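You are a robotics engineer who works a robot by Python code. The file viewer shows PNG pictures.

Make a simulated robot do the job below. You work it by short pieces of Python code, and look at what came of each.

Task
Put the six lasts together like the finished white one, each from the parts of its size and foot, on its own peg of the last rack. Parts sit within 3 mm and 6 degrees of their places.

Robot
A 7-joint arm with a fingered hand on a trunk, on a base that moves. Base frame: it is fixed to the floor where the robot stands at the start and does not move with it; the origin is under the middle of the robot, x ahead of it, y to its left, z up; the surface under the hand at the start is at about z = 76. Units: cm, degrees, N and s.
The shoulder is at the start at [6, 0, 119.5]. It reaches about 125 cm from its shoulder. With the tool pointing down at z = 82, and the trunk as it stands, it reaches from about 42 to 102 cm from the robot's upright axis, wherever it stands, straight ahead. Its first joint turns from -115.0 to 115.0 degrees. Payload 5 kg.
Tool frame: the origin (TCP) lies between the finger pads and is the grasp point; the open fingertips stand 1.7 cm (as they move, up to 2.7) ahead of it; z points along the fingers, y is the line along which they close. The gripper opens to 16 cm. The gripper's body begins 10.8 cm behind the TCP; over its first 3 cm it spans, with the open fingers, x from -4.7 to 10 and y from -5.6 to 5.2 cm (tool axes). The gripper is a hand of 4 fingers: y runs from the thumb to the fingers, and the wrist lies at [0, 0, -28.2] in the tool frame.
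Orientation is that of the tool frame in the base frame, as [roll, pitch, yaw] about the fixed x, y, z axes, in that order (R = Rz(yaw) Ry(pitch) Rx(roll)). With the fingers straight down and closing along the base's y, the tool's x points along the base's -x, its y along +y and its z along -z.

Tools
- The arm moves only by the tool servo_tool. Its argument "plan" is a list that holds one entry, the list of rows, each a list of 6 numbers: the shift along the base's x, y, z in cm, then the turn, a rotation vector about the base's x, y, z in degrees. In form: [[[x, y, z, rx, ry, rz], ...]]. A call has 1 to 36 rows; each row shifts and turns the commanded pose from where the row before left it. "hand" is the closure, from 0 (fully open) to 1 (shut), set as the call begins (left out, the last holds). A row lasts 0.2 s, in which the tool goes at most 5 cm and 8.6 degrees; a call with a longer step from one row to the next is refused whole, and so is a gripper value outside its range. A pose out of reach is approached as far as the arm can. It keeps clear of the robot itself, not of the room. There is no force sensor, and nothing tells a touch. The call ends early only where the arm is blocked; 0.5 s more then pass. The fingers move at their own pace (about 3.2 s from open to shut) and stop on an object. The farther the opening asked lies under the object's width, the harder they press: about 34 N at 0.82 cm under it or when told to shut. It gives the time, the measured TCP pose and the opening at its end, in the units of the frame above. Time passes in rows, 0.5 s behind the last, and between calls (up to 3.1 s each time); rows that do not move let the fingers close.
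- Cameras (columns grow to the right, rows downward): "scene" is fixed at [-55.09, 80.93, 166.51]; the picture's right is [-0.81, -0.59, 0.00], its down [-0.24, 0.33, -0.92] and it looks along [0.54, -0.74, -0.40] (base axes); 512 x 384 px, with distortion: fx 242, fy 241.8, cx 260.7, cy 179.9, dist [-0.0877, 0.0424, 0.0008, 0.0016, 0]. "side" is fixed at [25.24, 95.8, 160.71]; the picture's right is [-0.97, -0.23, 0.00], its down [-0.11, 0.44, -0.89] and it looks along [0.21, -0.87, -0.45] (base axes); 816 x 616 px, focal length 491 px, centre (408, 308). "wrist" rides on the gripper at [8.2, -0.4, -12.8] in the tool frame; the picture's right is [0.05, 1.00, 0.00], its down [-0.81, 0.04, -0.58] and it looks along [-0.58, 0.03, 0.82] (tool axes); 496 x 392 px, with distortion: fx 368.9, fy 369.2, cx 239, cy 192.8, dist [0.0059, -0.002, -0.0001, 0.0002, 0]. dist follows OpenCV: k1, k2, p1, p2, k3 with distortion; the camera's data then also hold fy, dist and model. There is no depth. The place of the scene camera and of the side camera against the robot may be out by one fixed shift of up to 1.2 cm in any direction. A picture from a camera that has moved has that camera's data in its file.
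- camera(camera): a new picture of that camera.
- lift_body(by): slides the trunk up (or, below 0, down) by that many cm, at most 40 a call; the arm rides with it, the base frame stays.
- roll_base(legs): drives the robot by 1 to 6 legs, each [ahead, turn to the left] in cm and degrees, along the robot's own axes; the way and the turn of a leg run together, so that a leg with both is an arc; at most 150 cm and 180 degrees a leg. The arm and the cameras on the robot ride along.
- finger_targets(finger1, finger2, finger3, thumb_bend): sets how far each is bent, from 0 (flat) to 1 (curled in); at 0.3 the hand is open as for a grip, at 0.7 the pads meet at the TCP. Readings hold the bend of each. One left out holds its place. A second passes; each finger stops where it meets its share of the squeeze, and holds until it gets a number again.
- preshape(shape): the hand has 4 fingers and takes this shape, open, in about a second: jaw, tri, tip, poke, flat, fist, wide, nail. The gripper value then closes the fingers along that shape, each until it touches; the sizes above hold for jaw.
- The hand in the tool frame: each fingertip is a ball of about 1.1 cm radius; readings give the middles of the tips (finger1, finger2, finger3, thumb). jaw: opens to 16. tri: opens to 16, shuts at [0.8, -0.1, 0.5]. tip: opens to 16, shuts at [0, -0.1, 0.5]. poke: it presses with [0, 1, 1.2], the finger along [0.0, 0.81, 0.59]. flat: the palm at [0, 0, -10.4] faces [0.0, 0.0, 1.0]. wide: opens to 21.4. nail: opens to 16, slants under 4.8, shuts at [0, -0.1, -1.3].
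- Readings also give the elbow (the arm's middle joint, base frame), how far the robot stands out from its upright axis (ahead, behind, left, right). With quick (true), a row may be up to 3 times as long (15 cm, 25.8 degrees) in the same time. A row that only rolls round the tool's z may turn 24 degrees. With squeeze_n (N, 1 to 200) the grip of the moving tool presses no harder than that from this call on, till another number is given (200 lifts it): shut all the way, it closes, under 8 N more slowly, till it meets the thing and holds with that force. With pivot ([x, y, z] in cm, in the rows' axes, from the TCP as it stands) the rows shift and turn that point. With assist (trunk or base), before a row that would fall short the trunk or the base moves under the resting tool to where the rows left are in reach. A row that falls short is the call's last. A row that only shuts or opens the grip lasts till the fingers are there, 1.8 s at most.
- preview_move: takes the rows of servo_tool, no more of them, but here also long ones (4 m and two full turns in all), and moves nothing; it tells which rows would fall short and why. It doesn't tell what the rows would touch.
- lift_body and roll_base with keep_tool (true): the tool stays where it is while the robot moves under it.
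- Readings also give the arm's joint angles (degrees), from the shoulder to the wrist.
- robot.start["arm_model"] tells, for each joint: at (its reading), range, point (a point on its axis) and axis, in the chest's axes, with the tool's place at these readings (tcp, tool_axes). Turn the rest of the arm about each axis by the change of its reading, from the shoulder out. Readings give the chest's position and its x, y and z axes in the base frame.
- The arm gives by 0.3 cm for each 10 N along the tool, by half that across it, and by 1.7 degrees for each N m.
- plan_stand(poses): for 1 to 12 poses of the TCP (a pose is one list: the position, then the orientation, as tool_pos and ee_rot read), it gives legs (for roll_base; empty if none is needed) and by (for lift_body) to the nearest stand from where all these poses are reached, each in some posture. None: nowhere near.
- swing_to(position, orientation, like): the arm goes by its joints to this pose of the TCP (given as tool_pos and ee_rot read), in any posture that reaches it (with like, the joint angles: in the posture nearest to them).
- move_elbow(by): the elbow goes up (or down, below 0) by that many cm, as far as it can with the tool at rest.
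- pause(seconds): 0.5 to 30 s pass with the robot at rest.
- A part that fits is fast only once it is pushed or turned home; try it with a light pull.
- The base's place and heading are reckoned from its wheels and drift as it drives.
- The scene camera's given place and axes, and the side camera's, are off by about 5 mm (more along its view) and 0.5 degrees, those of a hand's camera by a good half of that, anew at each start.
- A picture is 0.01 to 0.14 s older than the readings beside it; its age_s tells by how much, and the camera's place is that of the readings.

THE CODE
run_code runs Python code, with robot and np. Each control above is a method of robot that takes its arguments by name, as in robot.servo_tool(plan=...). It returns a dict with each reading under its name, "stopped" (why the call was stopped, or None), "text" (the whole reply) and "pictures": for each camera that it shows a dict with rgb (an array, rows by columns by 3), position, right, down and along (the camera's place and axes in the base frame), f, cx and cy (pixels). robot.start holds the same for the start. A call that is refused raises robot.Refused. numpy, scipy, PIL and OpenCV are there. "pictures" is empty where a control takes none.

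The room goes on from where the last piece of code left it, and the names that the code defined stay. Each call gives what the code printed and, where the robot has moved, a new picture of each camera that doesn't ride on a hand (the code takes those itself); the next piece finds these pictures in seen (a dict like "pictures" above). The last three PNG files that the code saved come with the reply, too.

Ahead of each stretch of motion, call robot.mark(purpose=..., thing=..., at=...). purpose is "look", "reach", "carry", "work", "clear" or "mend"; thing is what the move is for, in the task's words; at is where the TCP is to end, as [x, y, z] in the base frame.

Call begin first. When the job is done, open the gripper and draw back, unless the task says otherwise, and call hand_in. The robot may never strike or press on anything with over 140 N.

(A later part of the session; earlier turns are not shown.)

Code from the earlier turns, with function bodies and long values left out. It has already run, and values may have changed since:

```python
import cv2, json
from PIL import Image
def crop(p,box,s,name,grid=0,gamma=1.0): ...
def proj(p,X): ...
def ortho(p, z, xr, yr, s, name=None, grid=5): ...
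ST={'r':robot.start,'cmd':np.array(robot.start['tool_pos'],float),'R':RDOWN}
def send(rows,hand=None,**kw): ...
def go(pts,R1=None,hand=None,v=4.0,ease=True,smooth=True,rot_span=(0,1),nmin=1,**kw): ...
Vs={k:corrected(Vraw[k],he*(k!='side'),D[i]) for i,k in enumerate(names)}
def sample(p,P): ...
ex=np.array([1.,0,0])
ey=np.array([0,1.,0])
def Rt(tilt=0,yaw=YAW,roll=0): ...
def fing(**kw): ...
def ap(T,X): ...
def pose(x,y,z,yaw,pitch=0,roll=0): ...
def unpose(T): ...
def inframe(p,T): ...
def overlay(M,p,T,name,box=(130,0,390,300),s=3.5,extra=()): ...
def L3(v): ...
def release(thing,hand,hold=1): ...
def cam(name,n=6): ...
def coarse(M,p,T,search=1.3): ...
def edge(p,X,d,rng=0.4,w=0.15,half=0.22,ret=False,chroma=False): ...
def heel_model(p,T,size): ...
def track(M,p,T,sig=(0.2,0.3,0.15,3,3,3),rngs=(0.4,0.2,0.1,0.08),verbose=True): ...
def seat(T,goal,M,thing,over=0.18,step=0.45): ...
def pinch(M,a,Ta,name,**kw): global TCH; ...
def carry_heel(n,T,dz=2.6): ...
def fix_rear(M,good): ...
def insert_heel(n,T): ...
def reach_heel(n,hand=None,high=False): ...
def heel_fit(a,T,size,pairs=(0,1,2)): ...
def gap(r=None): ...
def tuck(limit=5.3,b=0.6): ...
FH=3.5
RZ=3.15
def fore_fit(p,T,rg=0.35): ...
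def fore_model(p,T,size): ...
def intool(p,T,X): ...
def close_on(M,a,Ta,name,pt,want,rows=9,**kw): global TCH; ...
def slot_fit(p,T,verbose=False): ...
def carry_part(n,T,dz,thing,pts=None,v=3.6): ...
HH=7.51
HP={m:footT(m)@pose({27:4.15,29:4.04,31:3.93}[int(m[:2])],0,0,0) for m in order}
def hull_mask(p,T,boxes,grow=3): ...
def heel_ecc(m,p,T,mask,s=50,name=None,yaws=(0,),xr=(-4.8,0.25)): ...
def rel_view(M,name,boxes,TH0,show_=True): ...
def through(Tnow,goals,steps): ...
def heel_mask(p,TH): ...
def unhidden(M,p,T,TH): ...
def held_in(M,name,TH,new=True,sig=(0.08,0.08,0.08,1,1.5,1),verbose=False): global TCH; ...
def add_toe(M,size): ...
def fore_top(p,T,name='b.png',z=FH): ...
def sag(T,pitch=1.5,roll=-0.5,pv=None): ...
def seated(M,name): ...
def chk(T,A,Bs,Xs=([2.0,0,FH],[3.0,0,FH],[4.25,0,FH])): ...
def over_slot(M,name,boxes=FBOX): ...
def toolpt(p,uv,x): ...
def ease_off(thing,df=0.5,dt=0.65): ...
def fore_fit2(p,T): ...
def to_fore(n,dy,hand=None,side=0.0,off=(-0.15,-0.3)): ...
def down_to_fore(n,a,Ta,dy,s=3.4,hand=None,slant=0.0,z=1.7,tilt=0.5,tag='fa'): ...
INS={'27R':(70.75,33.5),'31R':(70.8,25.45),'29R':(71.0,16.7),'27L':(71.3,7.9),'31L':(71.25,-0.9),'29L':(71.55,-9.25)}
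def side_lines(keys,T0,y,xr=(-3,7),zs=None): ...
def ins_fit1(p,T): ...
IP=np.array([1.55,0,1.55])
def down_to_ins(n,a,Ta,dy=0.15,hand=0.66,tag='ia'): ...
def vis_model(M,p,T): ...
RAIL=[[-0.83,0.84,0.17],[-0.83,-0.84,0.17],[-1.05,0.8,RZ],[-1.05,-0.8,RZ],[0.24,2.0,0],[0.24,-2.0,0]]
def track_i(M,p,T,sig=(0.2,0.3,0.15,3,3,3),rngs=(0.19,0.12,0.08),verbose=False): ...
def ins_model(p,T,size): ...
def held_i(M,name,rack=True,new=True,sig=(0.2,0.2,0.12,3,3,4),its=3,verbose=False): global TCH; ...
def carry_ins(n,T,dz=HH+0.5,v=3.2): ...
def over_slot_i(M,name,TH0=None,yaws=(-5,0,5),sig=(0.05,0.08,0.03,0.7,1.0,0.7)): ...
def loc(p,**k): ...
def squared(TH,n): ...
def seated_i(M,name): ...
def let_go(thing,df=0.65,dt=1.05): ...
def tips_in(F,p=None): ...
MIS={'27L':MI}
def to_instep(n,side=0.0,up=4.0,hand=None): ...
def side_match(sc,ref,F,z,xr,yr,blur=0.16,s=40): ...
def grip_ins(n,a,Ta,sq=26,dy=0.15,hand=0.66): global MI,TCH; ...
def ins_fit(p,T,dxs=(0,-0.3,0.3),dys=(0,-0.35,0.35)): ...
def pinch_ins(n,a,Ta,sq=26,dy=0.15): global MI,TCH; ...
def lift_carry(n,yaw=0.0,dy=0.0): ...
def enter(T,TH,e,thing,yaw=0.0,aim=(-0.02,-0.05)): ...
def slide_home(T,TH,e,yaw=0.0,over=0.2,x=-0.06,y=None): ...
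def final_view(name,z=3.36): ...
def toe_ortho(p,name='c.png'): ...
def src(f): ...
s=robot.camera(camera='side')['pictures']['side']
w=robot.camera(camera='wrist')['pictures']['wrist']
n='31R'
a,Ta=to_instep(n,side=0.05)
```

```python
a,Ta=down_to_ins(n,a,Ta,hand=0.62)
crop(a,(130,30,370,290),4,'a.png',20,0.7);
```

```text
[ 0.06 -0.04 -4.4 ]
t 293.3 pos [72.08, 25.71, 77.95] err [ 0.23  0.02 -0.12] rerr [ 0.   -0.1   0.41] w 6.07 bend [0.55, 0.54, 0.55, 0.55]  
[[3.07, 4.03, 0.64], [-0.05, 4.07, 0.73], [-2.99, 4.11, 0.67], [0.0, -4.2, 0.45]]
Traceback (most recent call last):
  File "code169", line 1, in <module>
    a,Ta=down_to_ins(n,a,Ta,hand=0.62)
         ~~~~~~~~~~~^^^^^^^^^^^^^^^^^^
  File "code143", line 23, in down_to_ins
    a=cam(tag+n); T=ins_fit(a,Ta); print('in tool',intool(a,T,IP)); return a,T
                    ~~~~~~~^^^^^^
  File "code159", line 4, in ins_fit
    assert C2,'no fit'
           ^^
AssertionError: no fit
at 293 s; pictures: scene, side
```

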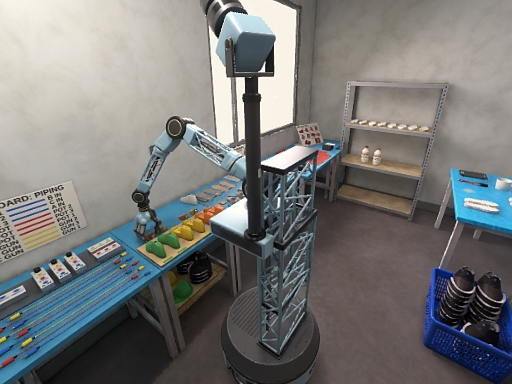

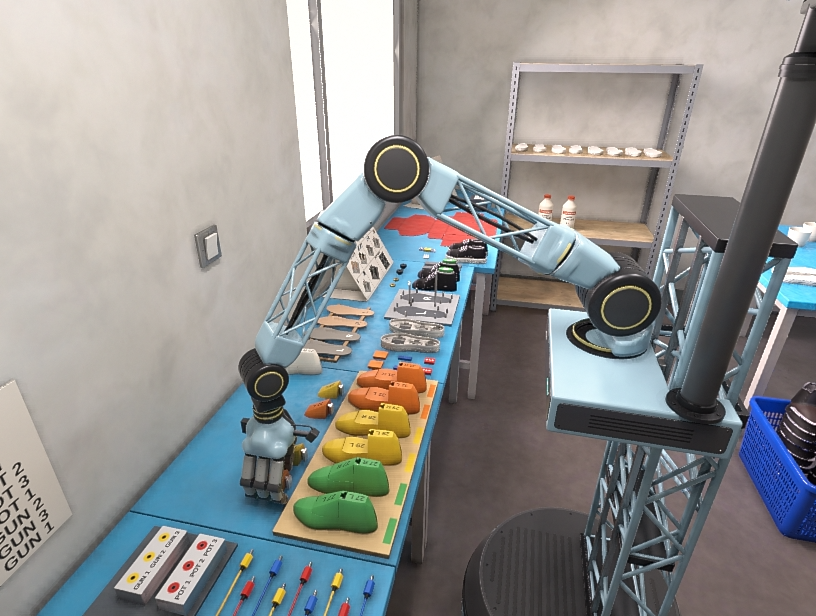

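```python
a=Vs['ia'+n]
for dx in (0,-0.3,0.3):
    for dy in (0,-0.35,0.35):
        c=ins_fit1(a,Ta@pose(dx,dy,0,0)); print(dx,dy,unpose(c[0]),np.round(c[1:],3))
im=crop(a,(130,50,370,290),4,'a.png',20,0.7)
for X in ap(Ta,RAIL):
    u=proj(a,X); cv2.circle(im,(int((u[0]-130+.5)*4),int((u[1]-50+.5)*4)),2,(0,255,255),-1)
Image.fromarray(im).save('a.png')
print(intool(a,Ta,IP))
```

```text
0 0 [70.52 25.6  75.92  7.69  0.    0.  ] [1.6  0.08 0.05]
0 -0.35 [70.62 24.99 75.92 -6.19  0.    0.  ] [1.64 0.35 0.01]
0 0.35 [70.52 25.6  75.92  7.69  0.    0.  ] [1.6  0.08 0.05]
-0.3 0 [70.09 25.42 75.92 -5.55  0.    0.  ] [1.55 0.06 0.11]
-0.3 -0.35 [69.99 25.02 75.92 14.89  0.    0.  ] [1.58 0.18 0.01]
-0.3 0.35 [70.09 25.42 75.92 -5.55  0.    0.  ] [1.55 0.06 0.11]
0.3 0 [70.52 25.6  75.92  7.71  0.    0.  ] [1.6  0.08 0.05]
0.3 -0.35 [70.82 24.98 75.92 -6.19  0.    0.  ] [1.67 0.16 0.01]
0.3 0.35 [71.05 25.75 75.92  2.48  0.    0.  ] [1.86 0.15 0.01]
[ 0.   -0.3   0.45]
at 293 s; pictures: a.png
```

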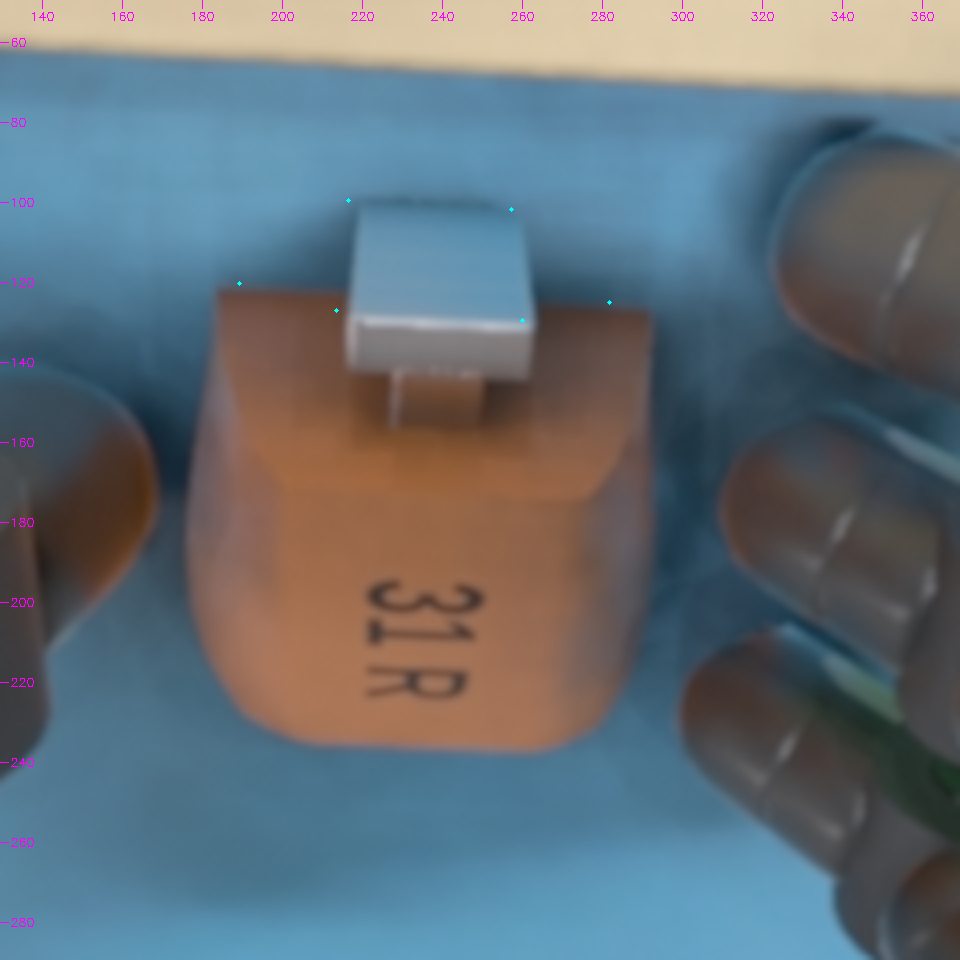

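```python
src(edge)
def ins_fit1(p,T):
    for it in range(4):
        q=inframe(p,T); r_=0.22 if it==0 else 0.1
        l=edge(q,[-0.77,0.81,RZ],ey,r_,0.1,0.13); r2=edge(q,[-0.77,-0.81,RZ],ey,r_,0.1,0.13); y0=(l[1]+r2[1])/2
        x0=np.mean([edge(q,[-0.52,y0+y,RZ],ex,r_,0.08,0.1)[0] for y in(-0.62,0.62)])+0.523
        E=np.array([edge(q,[0.2+x0,y0+y,0],ex,0.22,0.12,0.12,chroma=True) for y in (-1.7,-1.4,1.4,1.7)]); k=np.polyfit(E[:,1],E[:,0],1)
        T=T@pose(x0-0.52,y0,0,0)@pose(0,0,0,-np.degrees(k[0]))@pose(0.52,0,0,0)
    sc=sum(edge(q,[-0.77,s*0.81,RZ],ey,0.03,0.1,0.13,ret=True)[1] for s in(-1,1))+sum(edge(q,[-0.52,s*0.62,RZ],ex,0.03,0.08,0.1,ret=True)[1] for s in(-1,1))
    return T,l[1]-r2[1],k[1],sc
for dx in (0,-0.3,0.3):
    for dy in (0,-0.35,0.35):
        c=ins_fit1(a,Ta@pose(dx,dy,0,0)); print(dx,dy,unpose(c[0]),np.round(c[1:],3))
print(RZ,RAIL)
```

```text
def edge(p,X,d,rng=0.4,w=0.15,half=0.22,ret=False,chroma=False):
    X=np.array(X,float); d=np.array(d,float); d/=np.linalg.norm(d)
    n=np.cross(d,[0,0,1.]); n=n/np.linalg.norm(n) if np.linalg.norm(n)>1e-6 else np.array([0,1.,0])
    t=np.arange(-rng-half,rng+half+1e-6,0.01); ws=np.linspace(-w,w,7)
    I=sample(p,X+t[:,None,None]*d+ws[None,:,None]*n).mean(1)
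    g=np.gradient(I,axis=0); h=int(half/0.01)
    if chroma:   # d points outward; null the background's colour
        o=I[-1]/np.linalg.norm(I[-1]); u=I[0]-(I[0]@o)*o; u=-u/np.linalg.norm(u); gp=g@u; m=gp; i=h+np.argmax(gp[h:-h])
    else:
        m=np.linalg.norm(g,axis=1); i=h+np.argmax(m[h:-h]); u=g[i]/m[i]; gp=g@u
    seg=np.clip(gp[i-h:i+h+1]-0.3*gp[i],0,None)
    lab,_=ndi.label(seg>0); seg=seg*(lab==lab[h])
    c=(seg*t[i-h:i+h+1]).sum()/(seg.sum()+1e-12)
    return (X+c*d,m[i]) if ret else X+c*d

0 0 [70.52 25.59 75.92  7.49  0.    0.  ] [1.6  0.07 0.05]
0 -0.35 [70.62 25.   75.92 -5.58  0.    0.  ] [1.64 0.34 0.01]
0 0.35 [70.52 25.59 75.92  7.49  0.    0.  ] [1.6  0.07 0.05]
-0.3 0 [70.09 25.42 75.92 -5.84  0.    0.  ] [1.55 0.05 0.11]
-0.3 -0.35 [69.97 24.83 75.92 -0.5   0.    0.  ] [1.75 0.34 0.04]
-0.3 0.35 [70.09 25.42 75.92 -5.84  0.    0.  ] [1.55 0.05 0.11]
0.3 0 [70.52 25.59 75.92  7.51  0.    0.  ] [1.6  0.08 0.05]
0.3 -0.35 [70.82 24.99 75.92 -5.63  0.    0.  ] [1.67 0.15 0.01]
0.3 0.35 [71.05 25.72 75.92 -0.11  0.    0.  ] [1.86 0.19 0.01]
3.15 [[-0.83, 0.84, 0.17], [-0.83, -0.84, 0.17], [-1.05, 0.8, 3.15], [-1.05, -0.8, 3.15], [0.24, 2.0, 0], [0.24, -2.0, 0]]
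at 293 s; pictures: none, as the robot has not moved
```

```python
q=inframe(a,Ta)
A=ortho(q,0,(-2,2),(-3,3),120,None,grid=0.5); B=ortho(q,RZ,(-2,2),(-3,3),120,None,grid=0.5)
Image.fromarray(np.vstack([A,B])).save('a.png')
for y in (-1.9,-1.7,-1.4,1.4,1.7,1.9,2.1):
    print(y,edge(q,[0.3,y,0],ex,0.22,0.12,0.12,chroma=True),edge(q,[0.3,y,0],ex,0.22,0.12,0.12))
l=edge(q,[-0.77,0.81,RZ],ey,0.22,0.1,0.13); r2=edge(q,[-0.77,-0.81,RZ],ey,0.22,0.1,0.13); print(l,r2,[edge(q,[-0.52,0.1+y,RZ],ex,.22,0.08,0.1) for y in(-0.62,0.62)])
```

```text
-1.9 [ 0.26 -1.9   0.  ] [ 0.26 -1.9   0.  ]
-1.7 [ 0.26 -1.7   0.  ] [ 0.26 -1.7   0.  ]
-1.4 [ 0.26 -1.4   0.  ] [ 0.28 -1.4   0.  ]
1.4 [0.26 1.4  0.  ] [0.25 1.4  0.  ]
1.7 [0.27 1.7  0.  ] [0.26 1.7  0.  ]
1.9 [0.26 1.9  0.  ] [0.26 1.9  0.  ]
2.1 [0.27 2.1  0.  ] [0.27 2.1  0.  ]
[-0.77  0.89  3.15] [-0.77 -0.71  3.15] [array([-0.51, -0.52,  3.15]), array([-0.5 ,  0.72,  3.15])]
at 293 s; pictures: a.png
```

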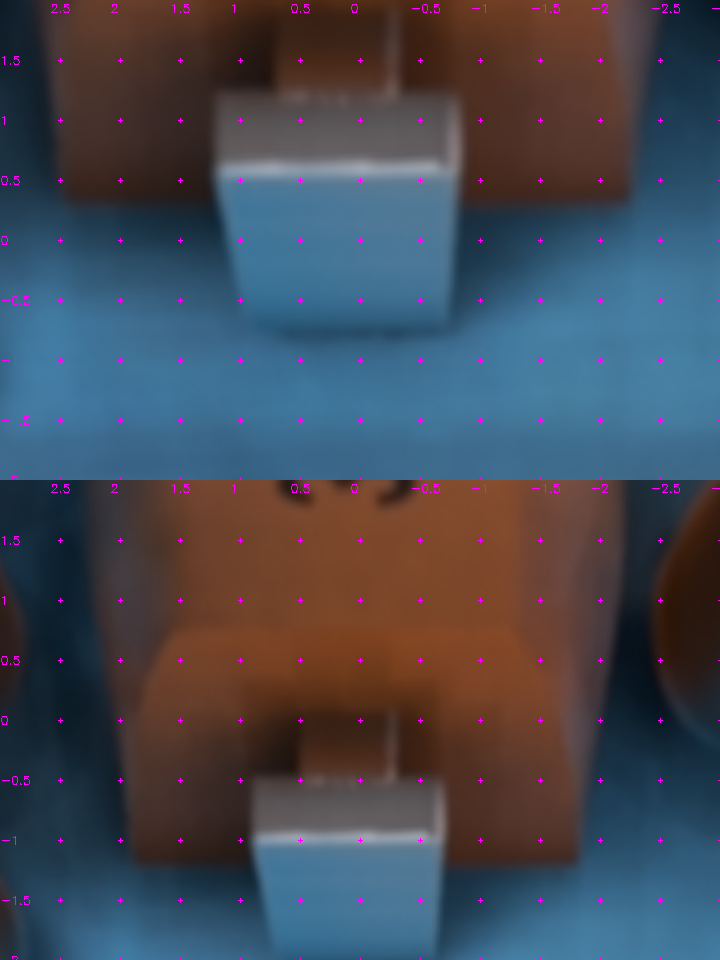

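```python
def ins_fit1(p,T):
    for it in range(4):
        q=inframe(p,T); r_=0.22 if it==0 else 0.1
        l=edge(q,[-0.77,0.81,RZ],ey,r_,0.1,0.13); r2=edge(q,[-0.77,-0.81,RZ],ey,r_,0.1,0.13); y0=(l[1]+r2[1])/2
        x0=np.mean([edge(q,[-0.52,y0+y,RZ],ex,r_,0.08,0.1)[0] for y in(-0.62,0.62)])+0.523
        E=np.array([edge(q,[0.25+x0,y0+y,0],ex,0.12,0.12,0.12,chroma=True) for y in (-1.75,-1.5,1.5,1.75)]); k=np.polyfit(E[:,1],E[:,0],1)
        T=T@pose(x0-0.52,y0,0,0)@pose(0,0,0,-np.degrees(k[0]))@pose(0.52,0,0,0)
    sc=sum(edge(q,[-0.77,s*0.81,RZ],ey,0.03,0.1,0.13,ret=True)[1] for s in(-1,1))+sum(edge(q,[-0.52,s*0.62,RZ],ex,0.03,0.08,0.1,ret=True)[1] for s in(-1,1))
    return T,l[1]-r2[1],k[1],sc
Ta=ins_fit(a,Ta); print(intool(a,Ta,IP))
MI=ins_model(a,Ta,31); overlay(MI,a,Ta,'a.png',box=(130,60,360,290),s=4,extra=ap(Ta,RAIL))
for e_ in MI['edges']: print(e_[0])
```

```text
instep [70.52 25.5  75.92  0.99  0.    0.  ] rail width 1.595 bottom edge 0.24 5
[-0.02 -0.21  0.45]
[-0.78 -0.8   3.15]
[-0.53 -0.62  3.15]
[ 0.22 -1.35  0.17]
[ 0.22 -2.1   0.17]
[ 0.2  -2.26  0.7 ]
[ 6.39 -0.8   0.5 ]
[-0.97 -0.78  2.2 ]
[-0.78  0.8   3.15]
[-0.52  0.62  3.15]
[0.21 1.35 0.17]
[0.21 2.1  0.17]
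[0.2  2.29 0.7 ]
[6.39 0.8  0.5 ]
[-0.97  0.82  2.2 ]
at 293 s; pictures: a.png
```

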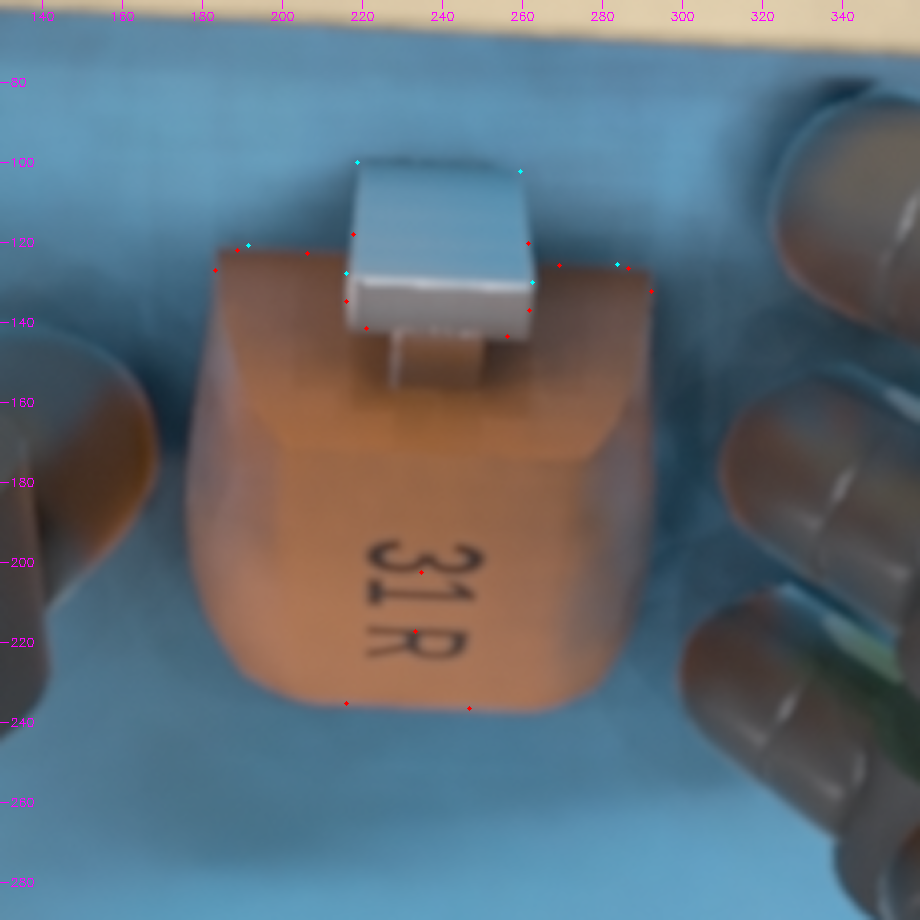

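```python
p,T=pinch_ins(n,a,Ta)
```

```text
[-0.02 -0.21  0.45]
t 296.1 pos [71.91, 25.67, 78.07] err [ 0.06 -0.02  0.  ] rerr [ 0.11 -0.3   0.31] w 3.57 bend [0.68, 0.6, 0.61, 0.59]  
[[3.0, 1.42, 0.56], [-0.05, 3.01, 0.63], [-2.94, 2.78, 0.57], [-0.06, -3.29, 0.37]]
part [70.52 25.41 76.03  1.49  0.4  -0.78] in-hand change [-0.   -0.01  0.02] [ 0.52  0.58 -0.85] (2, 0.31)
t 297.2 pos [71.99, 25.71, 78.14] rot [179.8, 0.7, -178.8] w 5.4 bend [0.58, 0.57, 0.54, 0.61] tips [[3.0, 3.6, 0.6], [0.03, 3.7, 0.68], [-3.06, 4.25, 0.61], [-0.02, -2.63, 0.18]] 
part [70.43 25.92 76.    2.1  -0.43 -4.44] in-hand change [0.   0.01 0.05] [ 0.49 -0.99 -0.34] (2, 0.22)
at 297 s; pictures: scene, side, a.png, b.png
```

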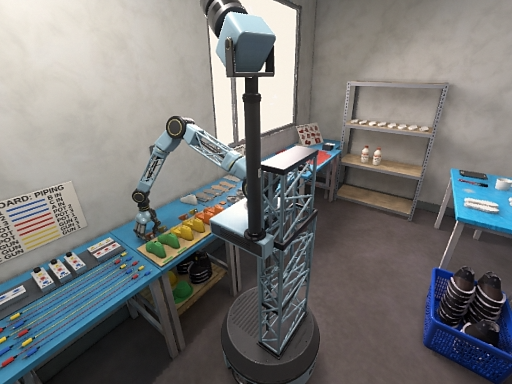

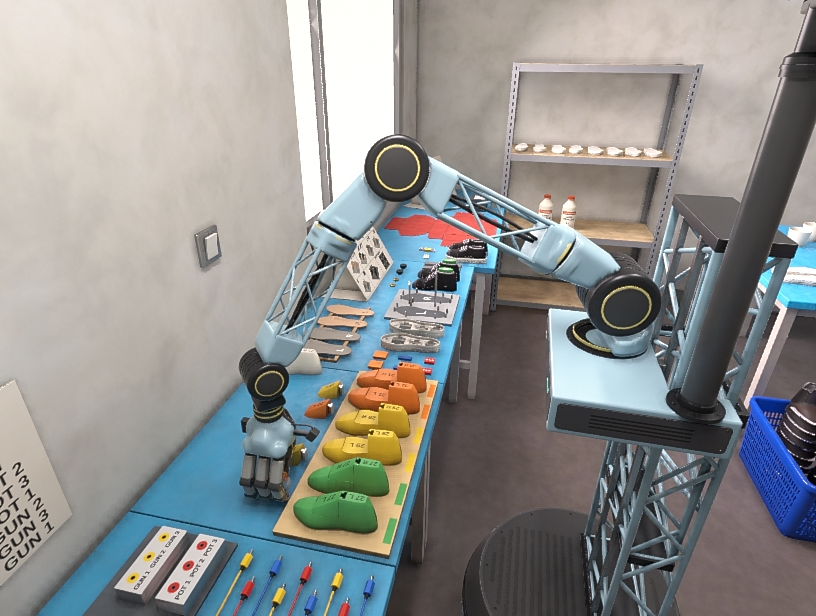

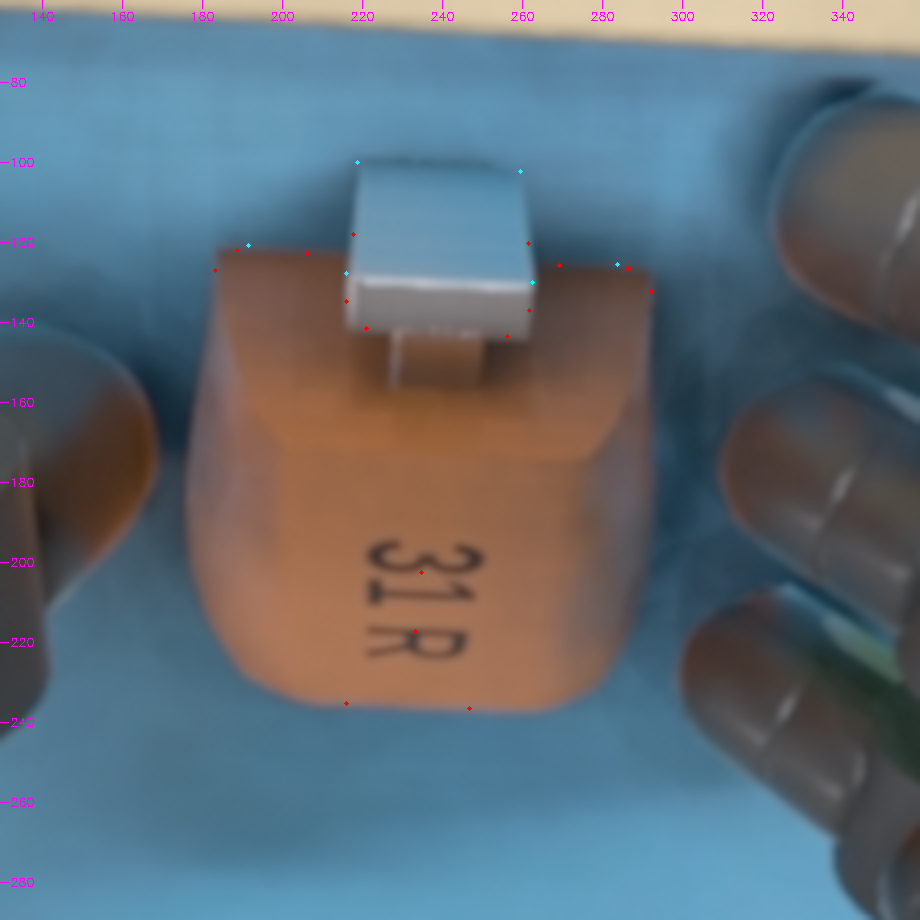

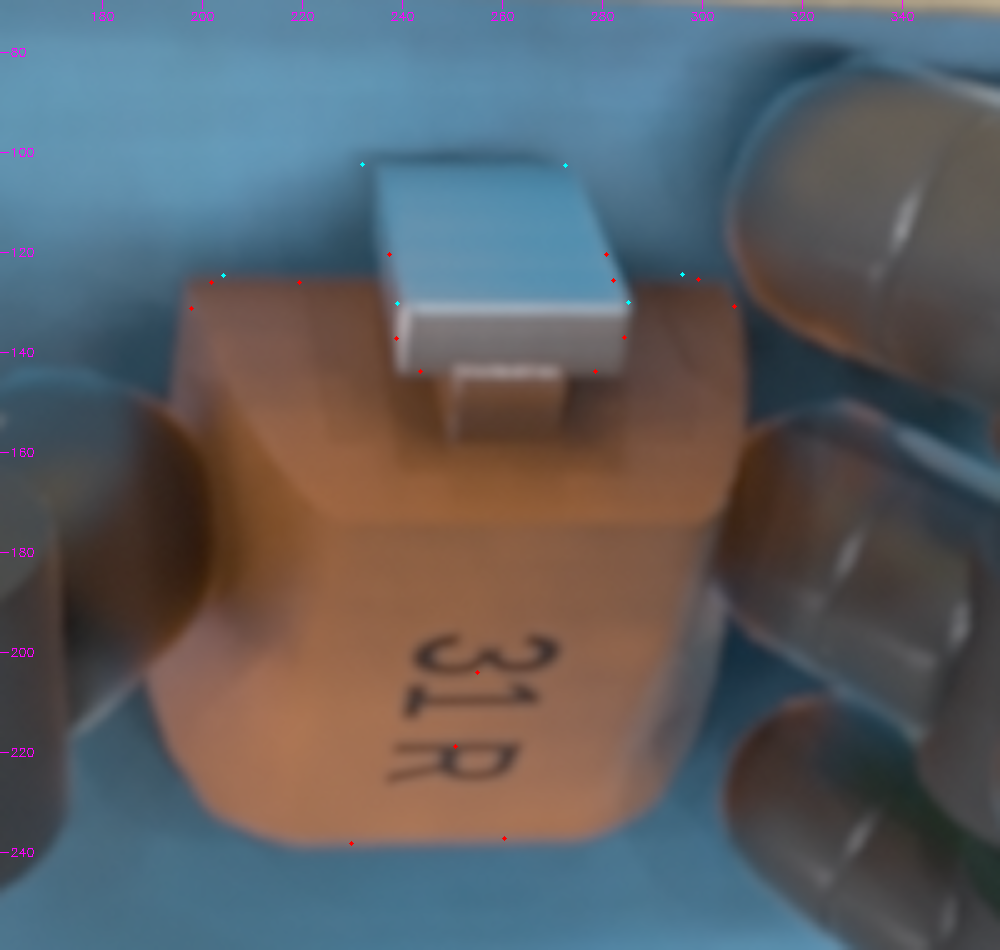

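```python
p,T,TH,e=lift_carry(n,yaw=-0.5,dy=-0.05)
toe_ortho(p)
```

```text
t 298.2 pos [72.13, 25.8, 80.83] err [ 0.28  0.11 -0.04] rerr [ 0.1  -0.2   0.21] w 5.47 bend [0.58, 0.57, 0.54, 0.61]  
[[3.01, 3.66, 0.54], [0.03, 3.7, 0.68], [-3.06, 4.25, 0.61], [-0.02, -2.63, 0.18]]
part [70.43 26.21 78.66  1.98  0.34 -4.64] in-hand change [-0.01  0.03  0.01] [-0.06  0.73 -0.2 ] (2, 0.68)
tips on the part [[-1.42  3.18  1.62]
 [ 4.66  3.69  1.7 ]]
t 299.1 pos [72.16, 25.71, 80.66] rot [179.9, 0.6, -178.8] w 6.21 bend [0.53, 0.57, 0.54, 0.61] tips [[3.04, 4.41, 0.7], [0.03, 3.7, 0.68], [-3.06, 4.25, 0.61], [-0.02, -2.63, 0.18]] 
part [70.44 26.2  78.6   1.96  0.4  -4.65] in-hand change [-0.  0.  0.] [ 0.   -0.    0.01] (2, 0.62)
t 303.4 pos [57.03, -16.14, 87.51] err [ 0.12  0.01 -0.01] rerr [-0.06 -0.08  0.07] w 6.21 bend [0.53, 0.57, 0.54, 0.61]  
[[3.04, 4.41, 0.7], [0.03, 3.7, 0.68], [-3.06, 4.25, 0.61], [0.02, -2.55, 0.16]]
loc: few 1
part [ 55.4  -15.48  85.46   0.38   0.06   0.07] in-hand change [0.01 0.01 0.  ] [-0.09  0.15  0.22] (2, 0.54)
heel 31R vs nominal [-0.08  0.07 -0.27] ncc 0.96 area 6.9
rel [ 0.04 -0.17  8.08 -0.51  0.06  0.07] rail foot [-0.74 -0.16  8.28]
at 303 s; pictures: scene, side, b.png, c.png
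```

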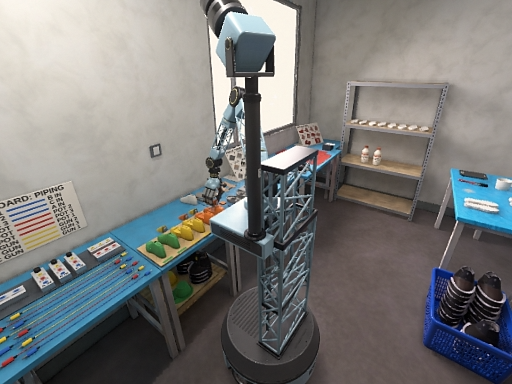

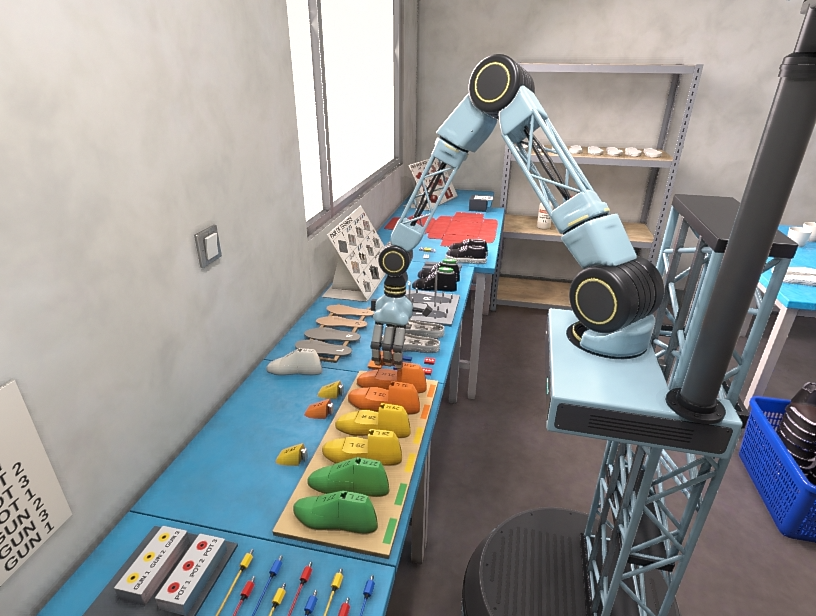

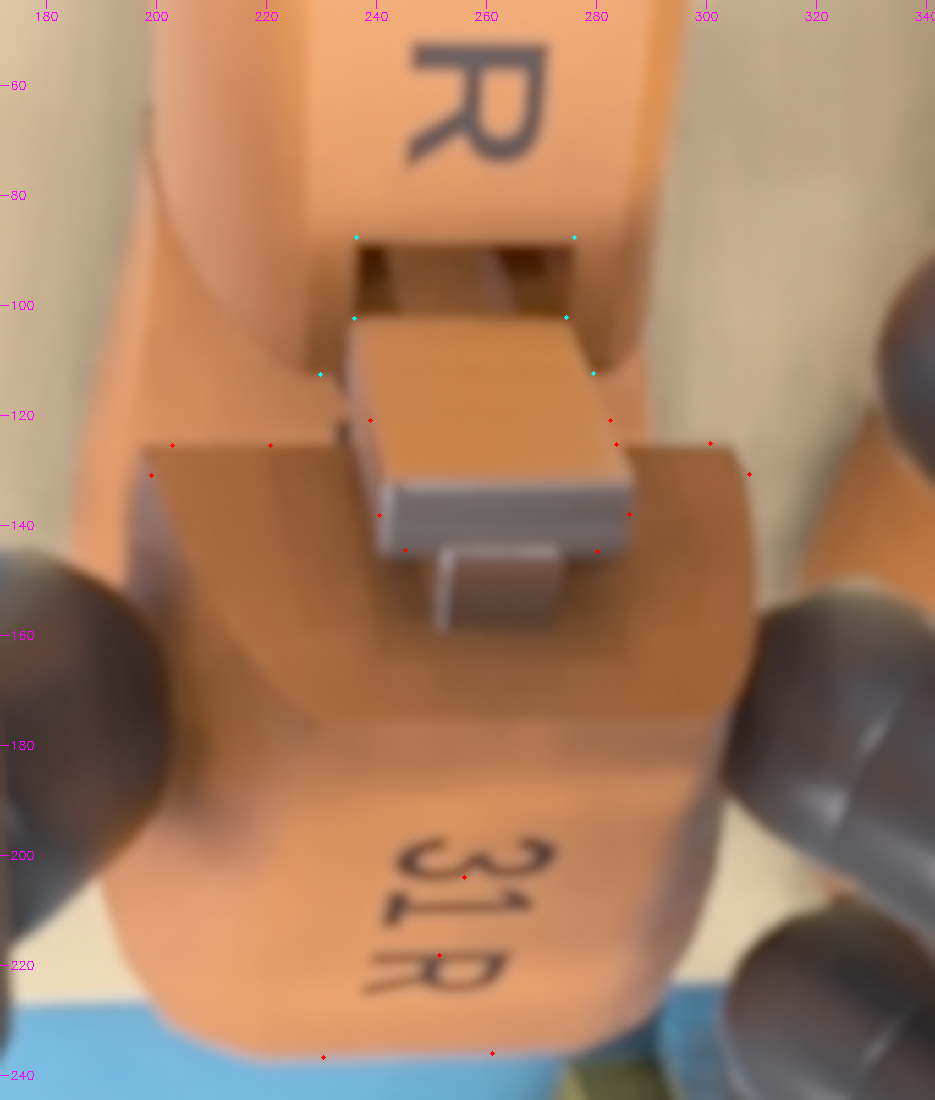

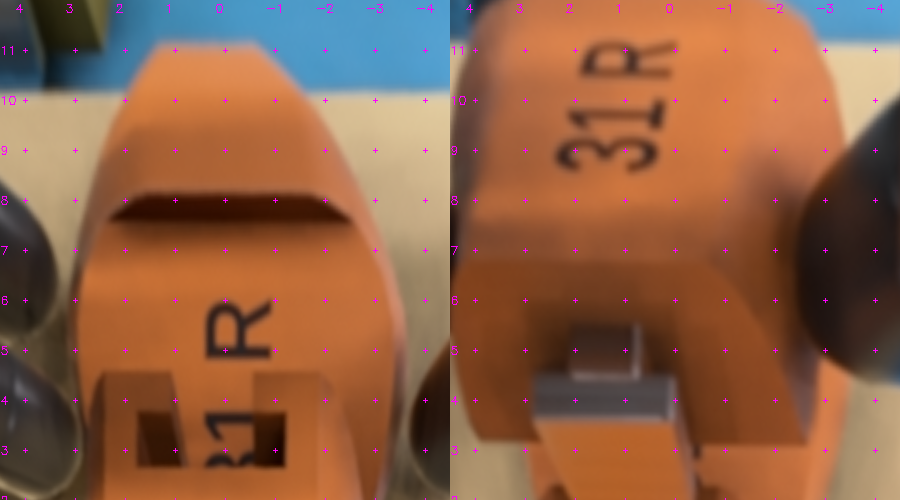

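```python
p,T,TH,e=enter(T,TH,e,'instep 31 R',yaw=-0.5)
```

```text
shift [-0.06  0.11 -1.62] turn [0. 0. 0.]
t 305.0 pos [56.93, -16.03, 85.74] err [ 0.08  0.01 -0.15] rerr [-0.06  0.02  0.07] w 6.2 bend [0.53, 0.57, 0.54, 0.61]  
loc: few 4
part [ 55.38 -15.51  83.74   0.46   0.31  -0.09] in-hand change [ 0.01  0.01 -0.  ] [ 0.08 -0.03 -0.06] (2, 0.84)
heel 31R vs nominal [-0.04 -0.1  -0.69] ncc 0.98 area 6.5
rel [-0.03 -0.03  6.36 -0.02  0.31 -0.09] rail foot [-0.81 -0.03  6.56]
at 305 s; pictures: scene, side, b.png
```

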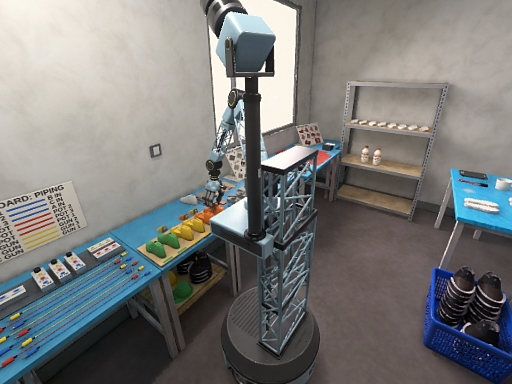

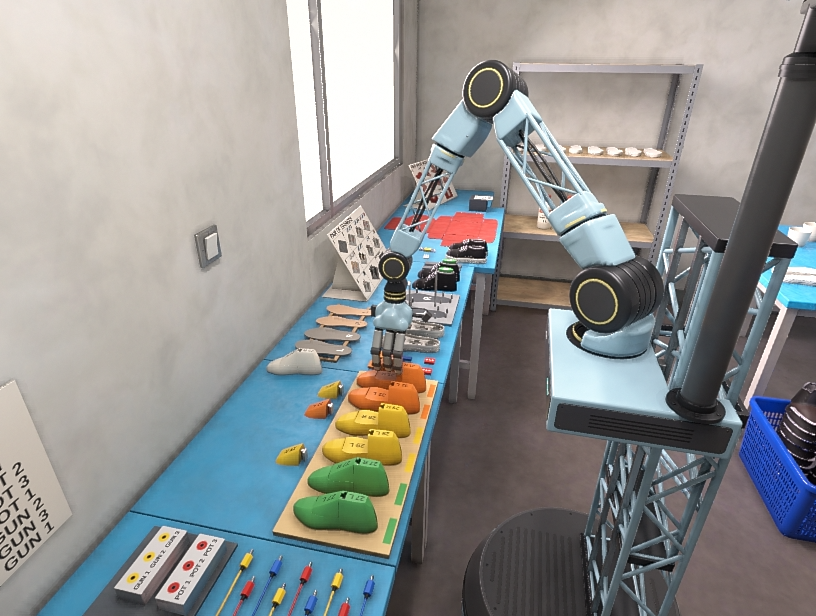

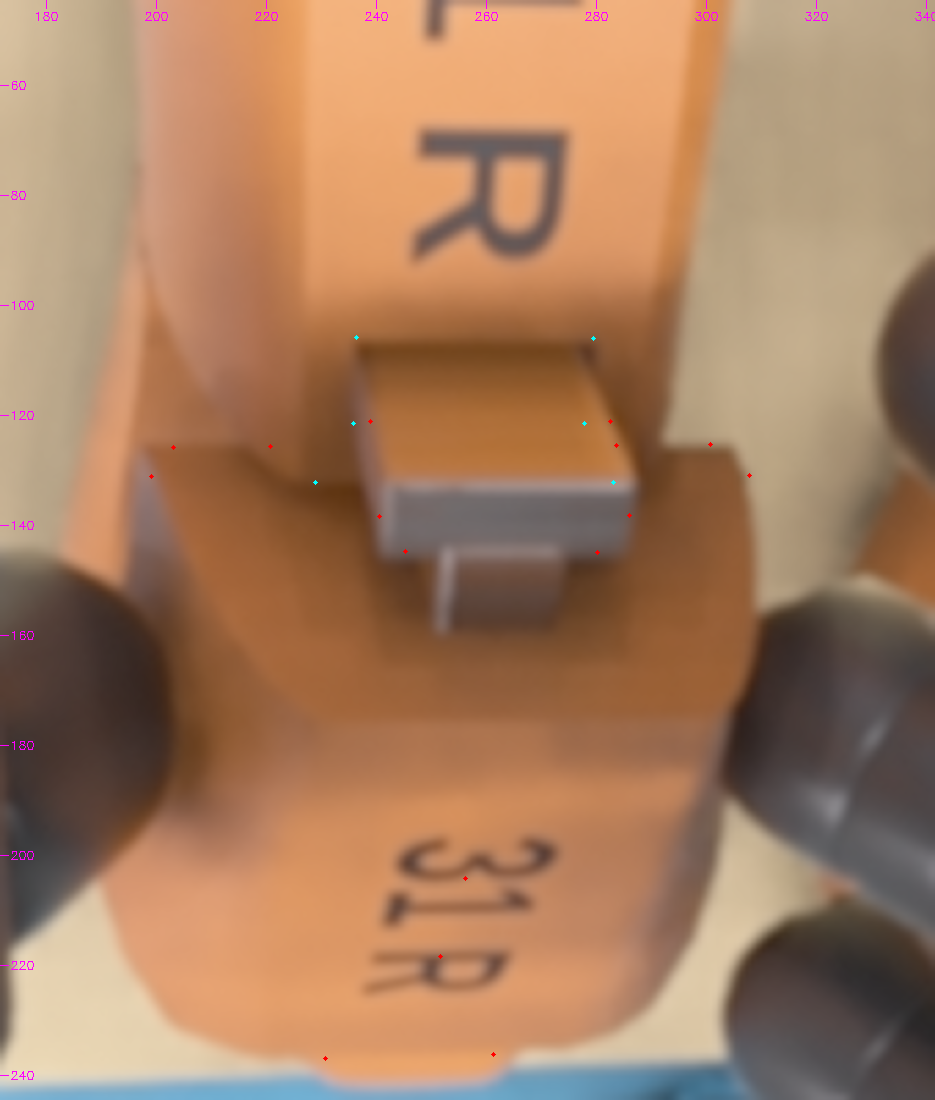

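```python
slide_home(T,TH,e,yaw=-0.1)
p,TH=final_view('if'+n); toe_ortho(p)
```

```text
t 306.9 pos [57.01, -16.08, 82.88] err [ 0.2  -0.05  0.18] rerr [ 0.25 -0.37  0.16] w 6.19 bend [0.53, 0.57, 0.54, 0.61]  
loc 5 [ 0.01  0.12  0.1   0.03 -0.03  0.08] rms px 0.23
heel 31R vs nominal [ 0.   -0.07 -1.02] ncc 0.96 area 7.6
part by hand [-0.07 -0.09  3.75  0.36 -0.42  0.3 ]
at 307 s; pictures: scene, side, b.png, c.png
```

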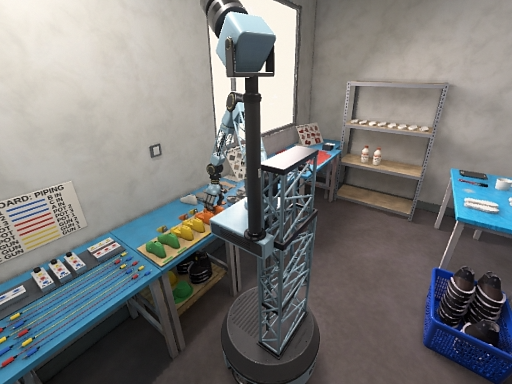

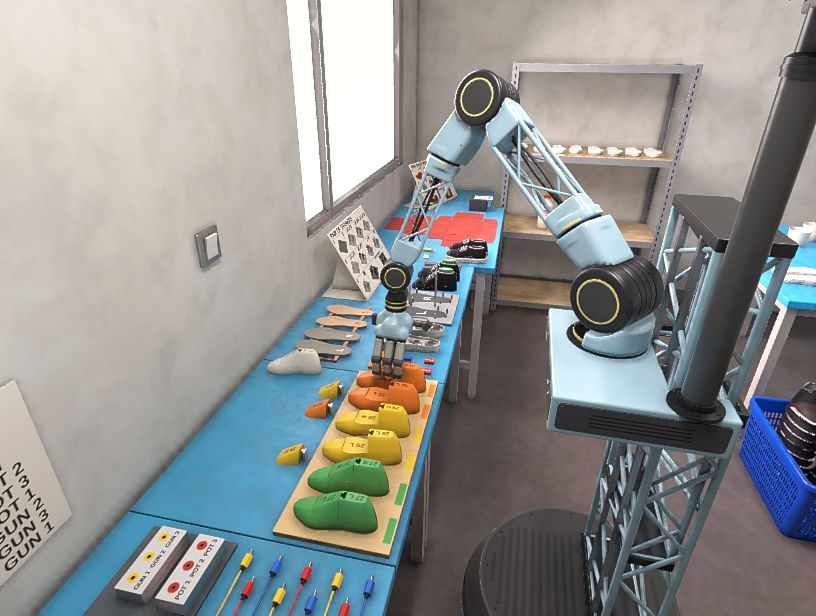

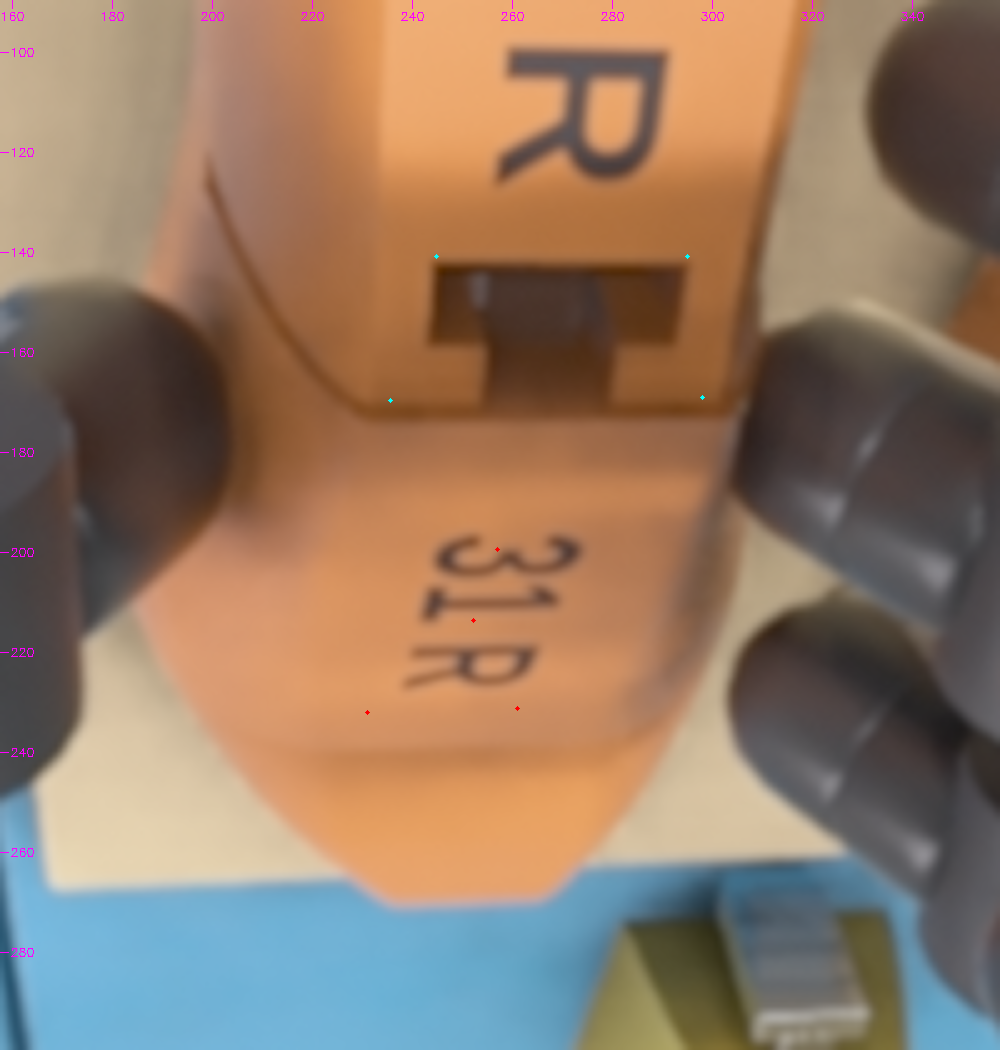

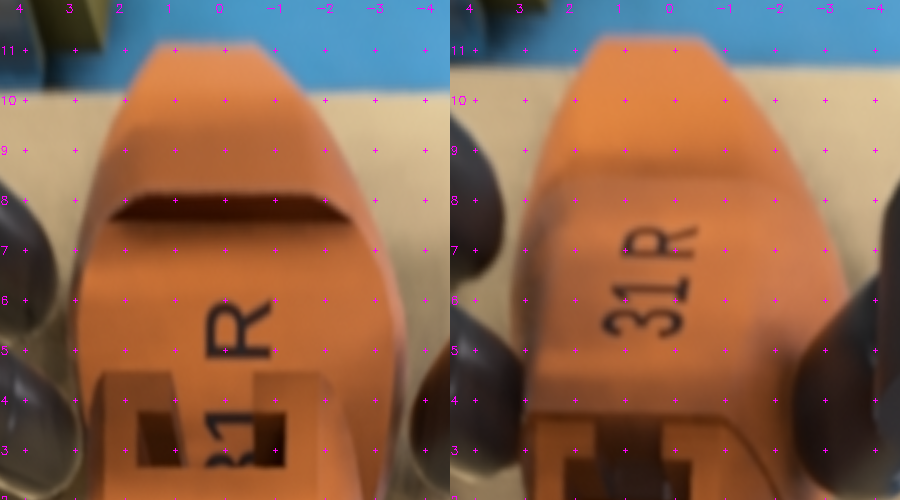

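```python
def prof(q,z,xr,yr,s=100):
    xs=np.arange(xr[0],xr[1],1/s); ys=np.linspace(yr[0],yr[1],9); Y,X=np.meshgrid(ys,xs); I=sample(q,np.stack([X,Y,0*X+z],-1)).mean(1); return xs,I
ims=[]
for m in ('27L','27R','31R'):
    q=MIS[m]['ref'] if m in MIS else None
    if q is None: continue
    ims.append(ortho(q,4.21,(-2.5,4.5),(-2.5,2.5),70,None,grid=0.5))
Image.fromarray(np.hstack(ims)).save('a.png')
ims=[]
for m,nm in (('27L','relI27L'),('27R','if27R'),('27R','relI27R'),('31R','if31R')):
    if nm in Vs: ims.append(ortho(inframe(Vs[nm],HP[m]),HH,(-2.5,4.5),(-2.,2.),70,None,grid=0.5)); print(nm)
Image.fromarray(np.hstack(ims)).save('b.png')
print([k for k in Vs if '27L' in k and k[0] in 'ir'], FH)
```

```text
relI27L
if27R
relI27R
if31R
['rel27L', 'relF27L', 'ip27L', 'ia27L', 'ib27L', 'ib227L', 'ib327L', 'ic27L', 'id27L', 'ie27L', 'if27L', 'relI27L'] 3.5
at 307 s; pictures: a.png, b.png
```

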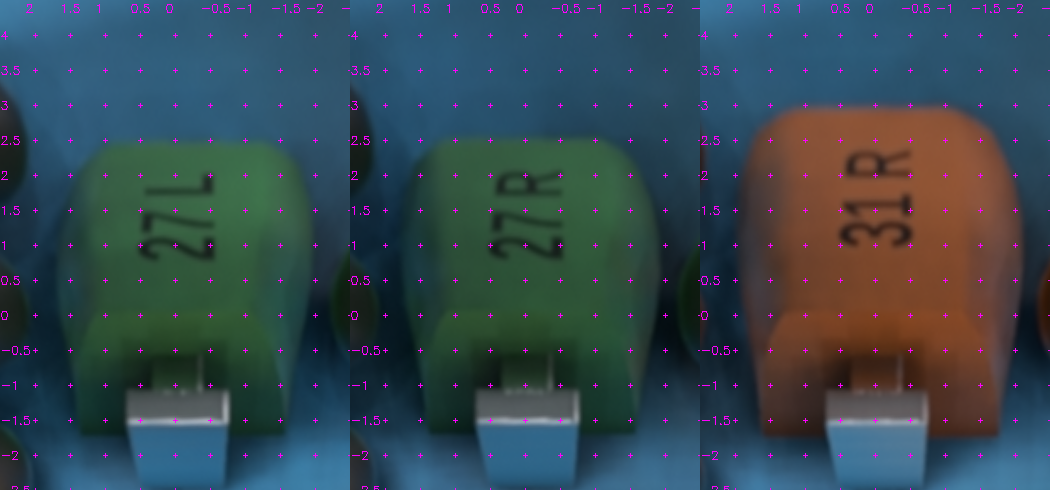

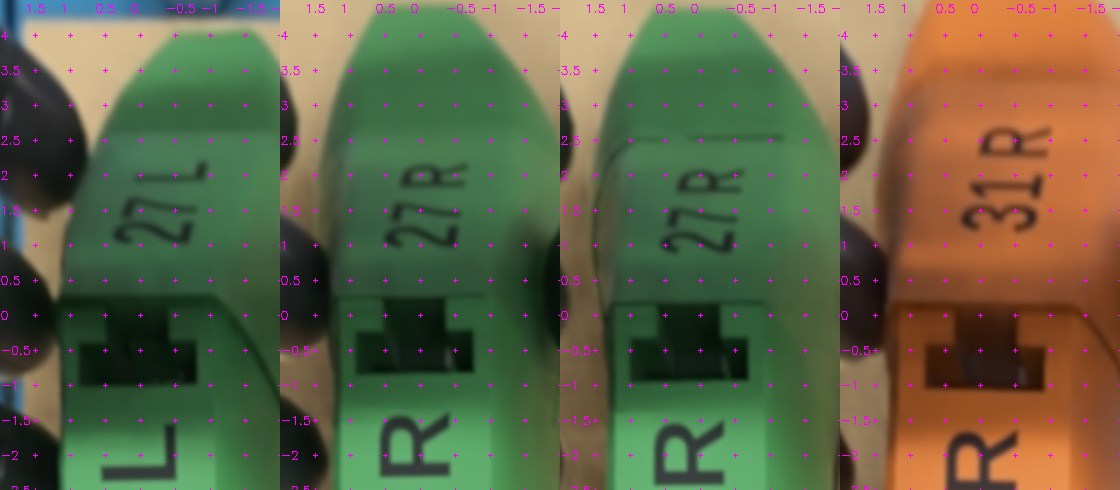

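```python
robot.mark(purpose='mend',thing='instep 31 R',at=L3(ST['cmd']+[-0.2,0,0]))
r=send([[-0.03,0,0.3,0,0.6,0],[-0.09,0,0.25,0,0.6,0],[-0.12,0,0,0,0,0],[0,0,-0.15,0,0,0],[0,0,-0.25,0,0,0],[0,0,-0.2,0,-0.6,0]])
p,TH=final_view('ig'+n); toe_ortho(p)
```

```text
t 308.4 pos [56.83, -16.0, 82.72] err [0.26 0.03 0.07] rerr [ 0.26 -0.27  0.16] w 6.19 bend [0.53, 0.57, 0.54, 0.61]  
loc 5 [ 0.03 -0.09  0.03 -0.07 -0.04 -0.01] rms px 0.07
heel 31R vs nominal [-0.01 -0.32 -0.93] ncc 0.97 area 7.6
part by hand [-0.09 -0.03  3.33  0.21  0.14  0.2 ]
at 308 s; pictures: scene, side, b.png, c.png
```

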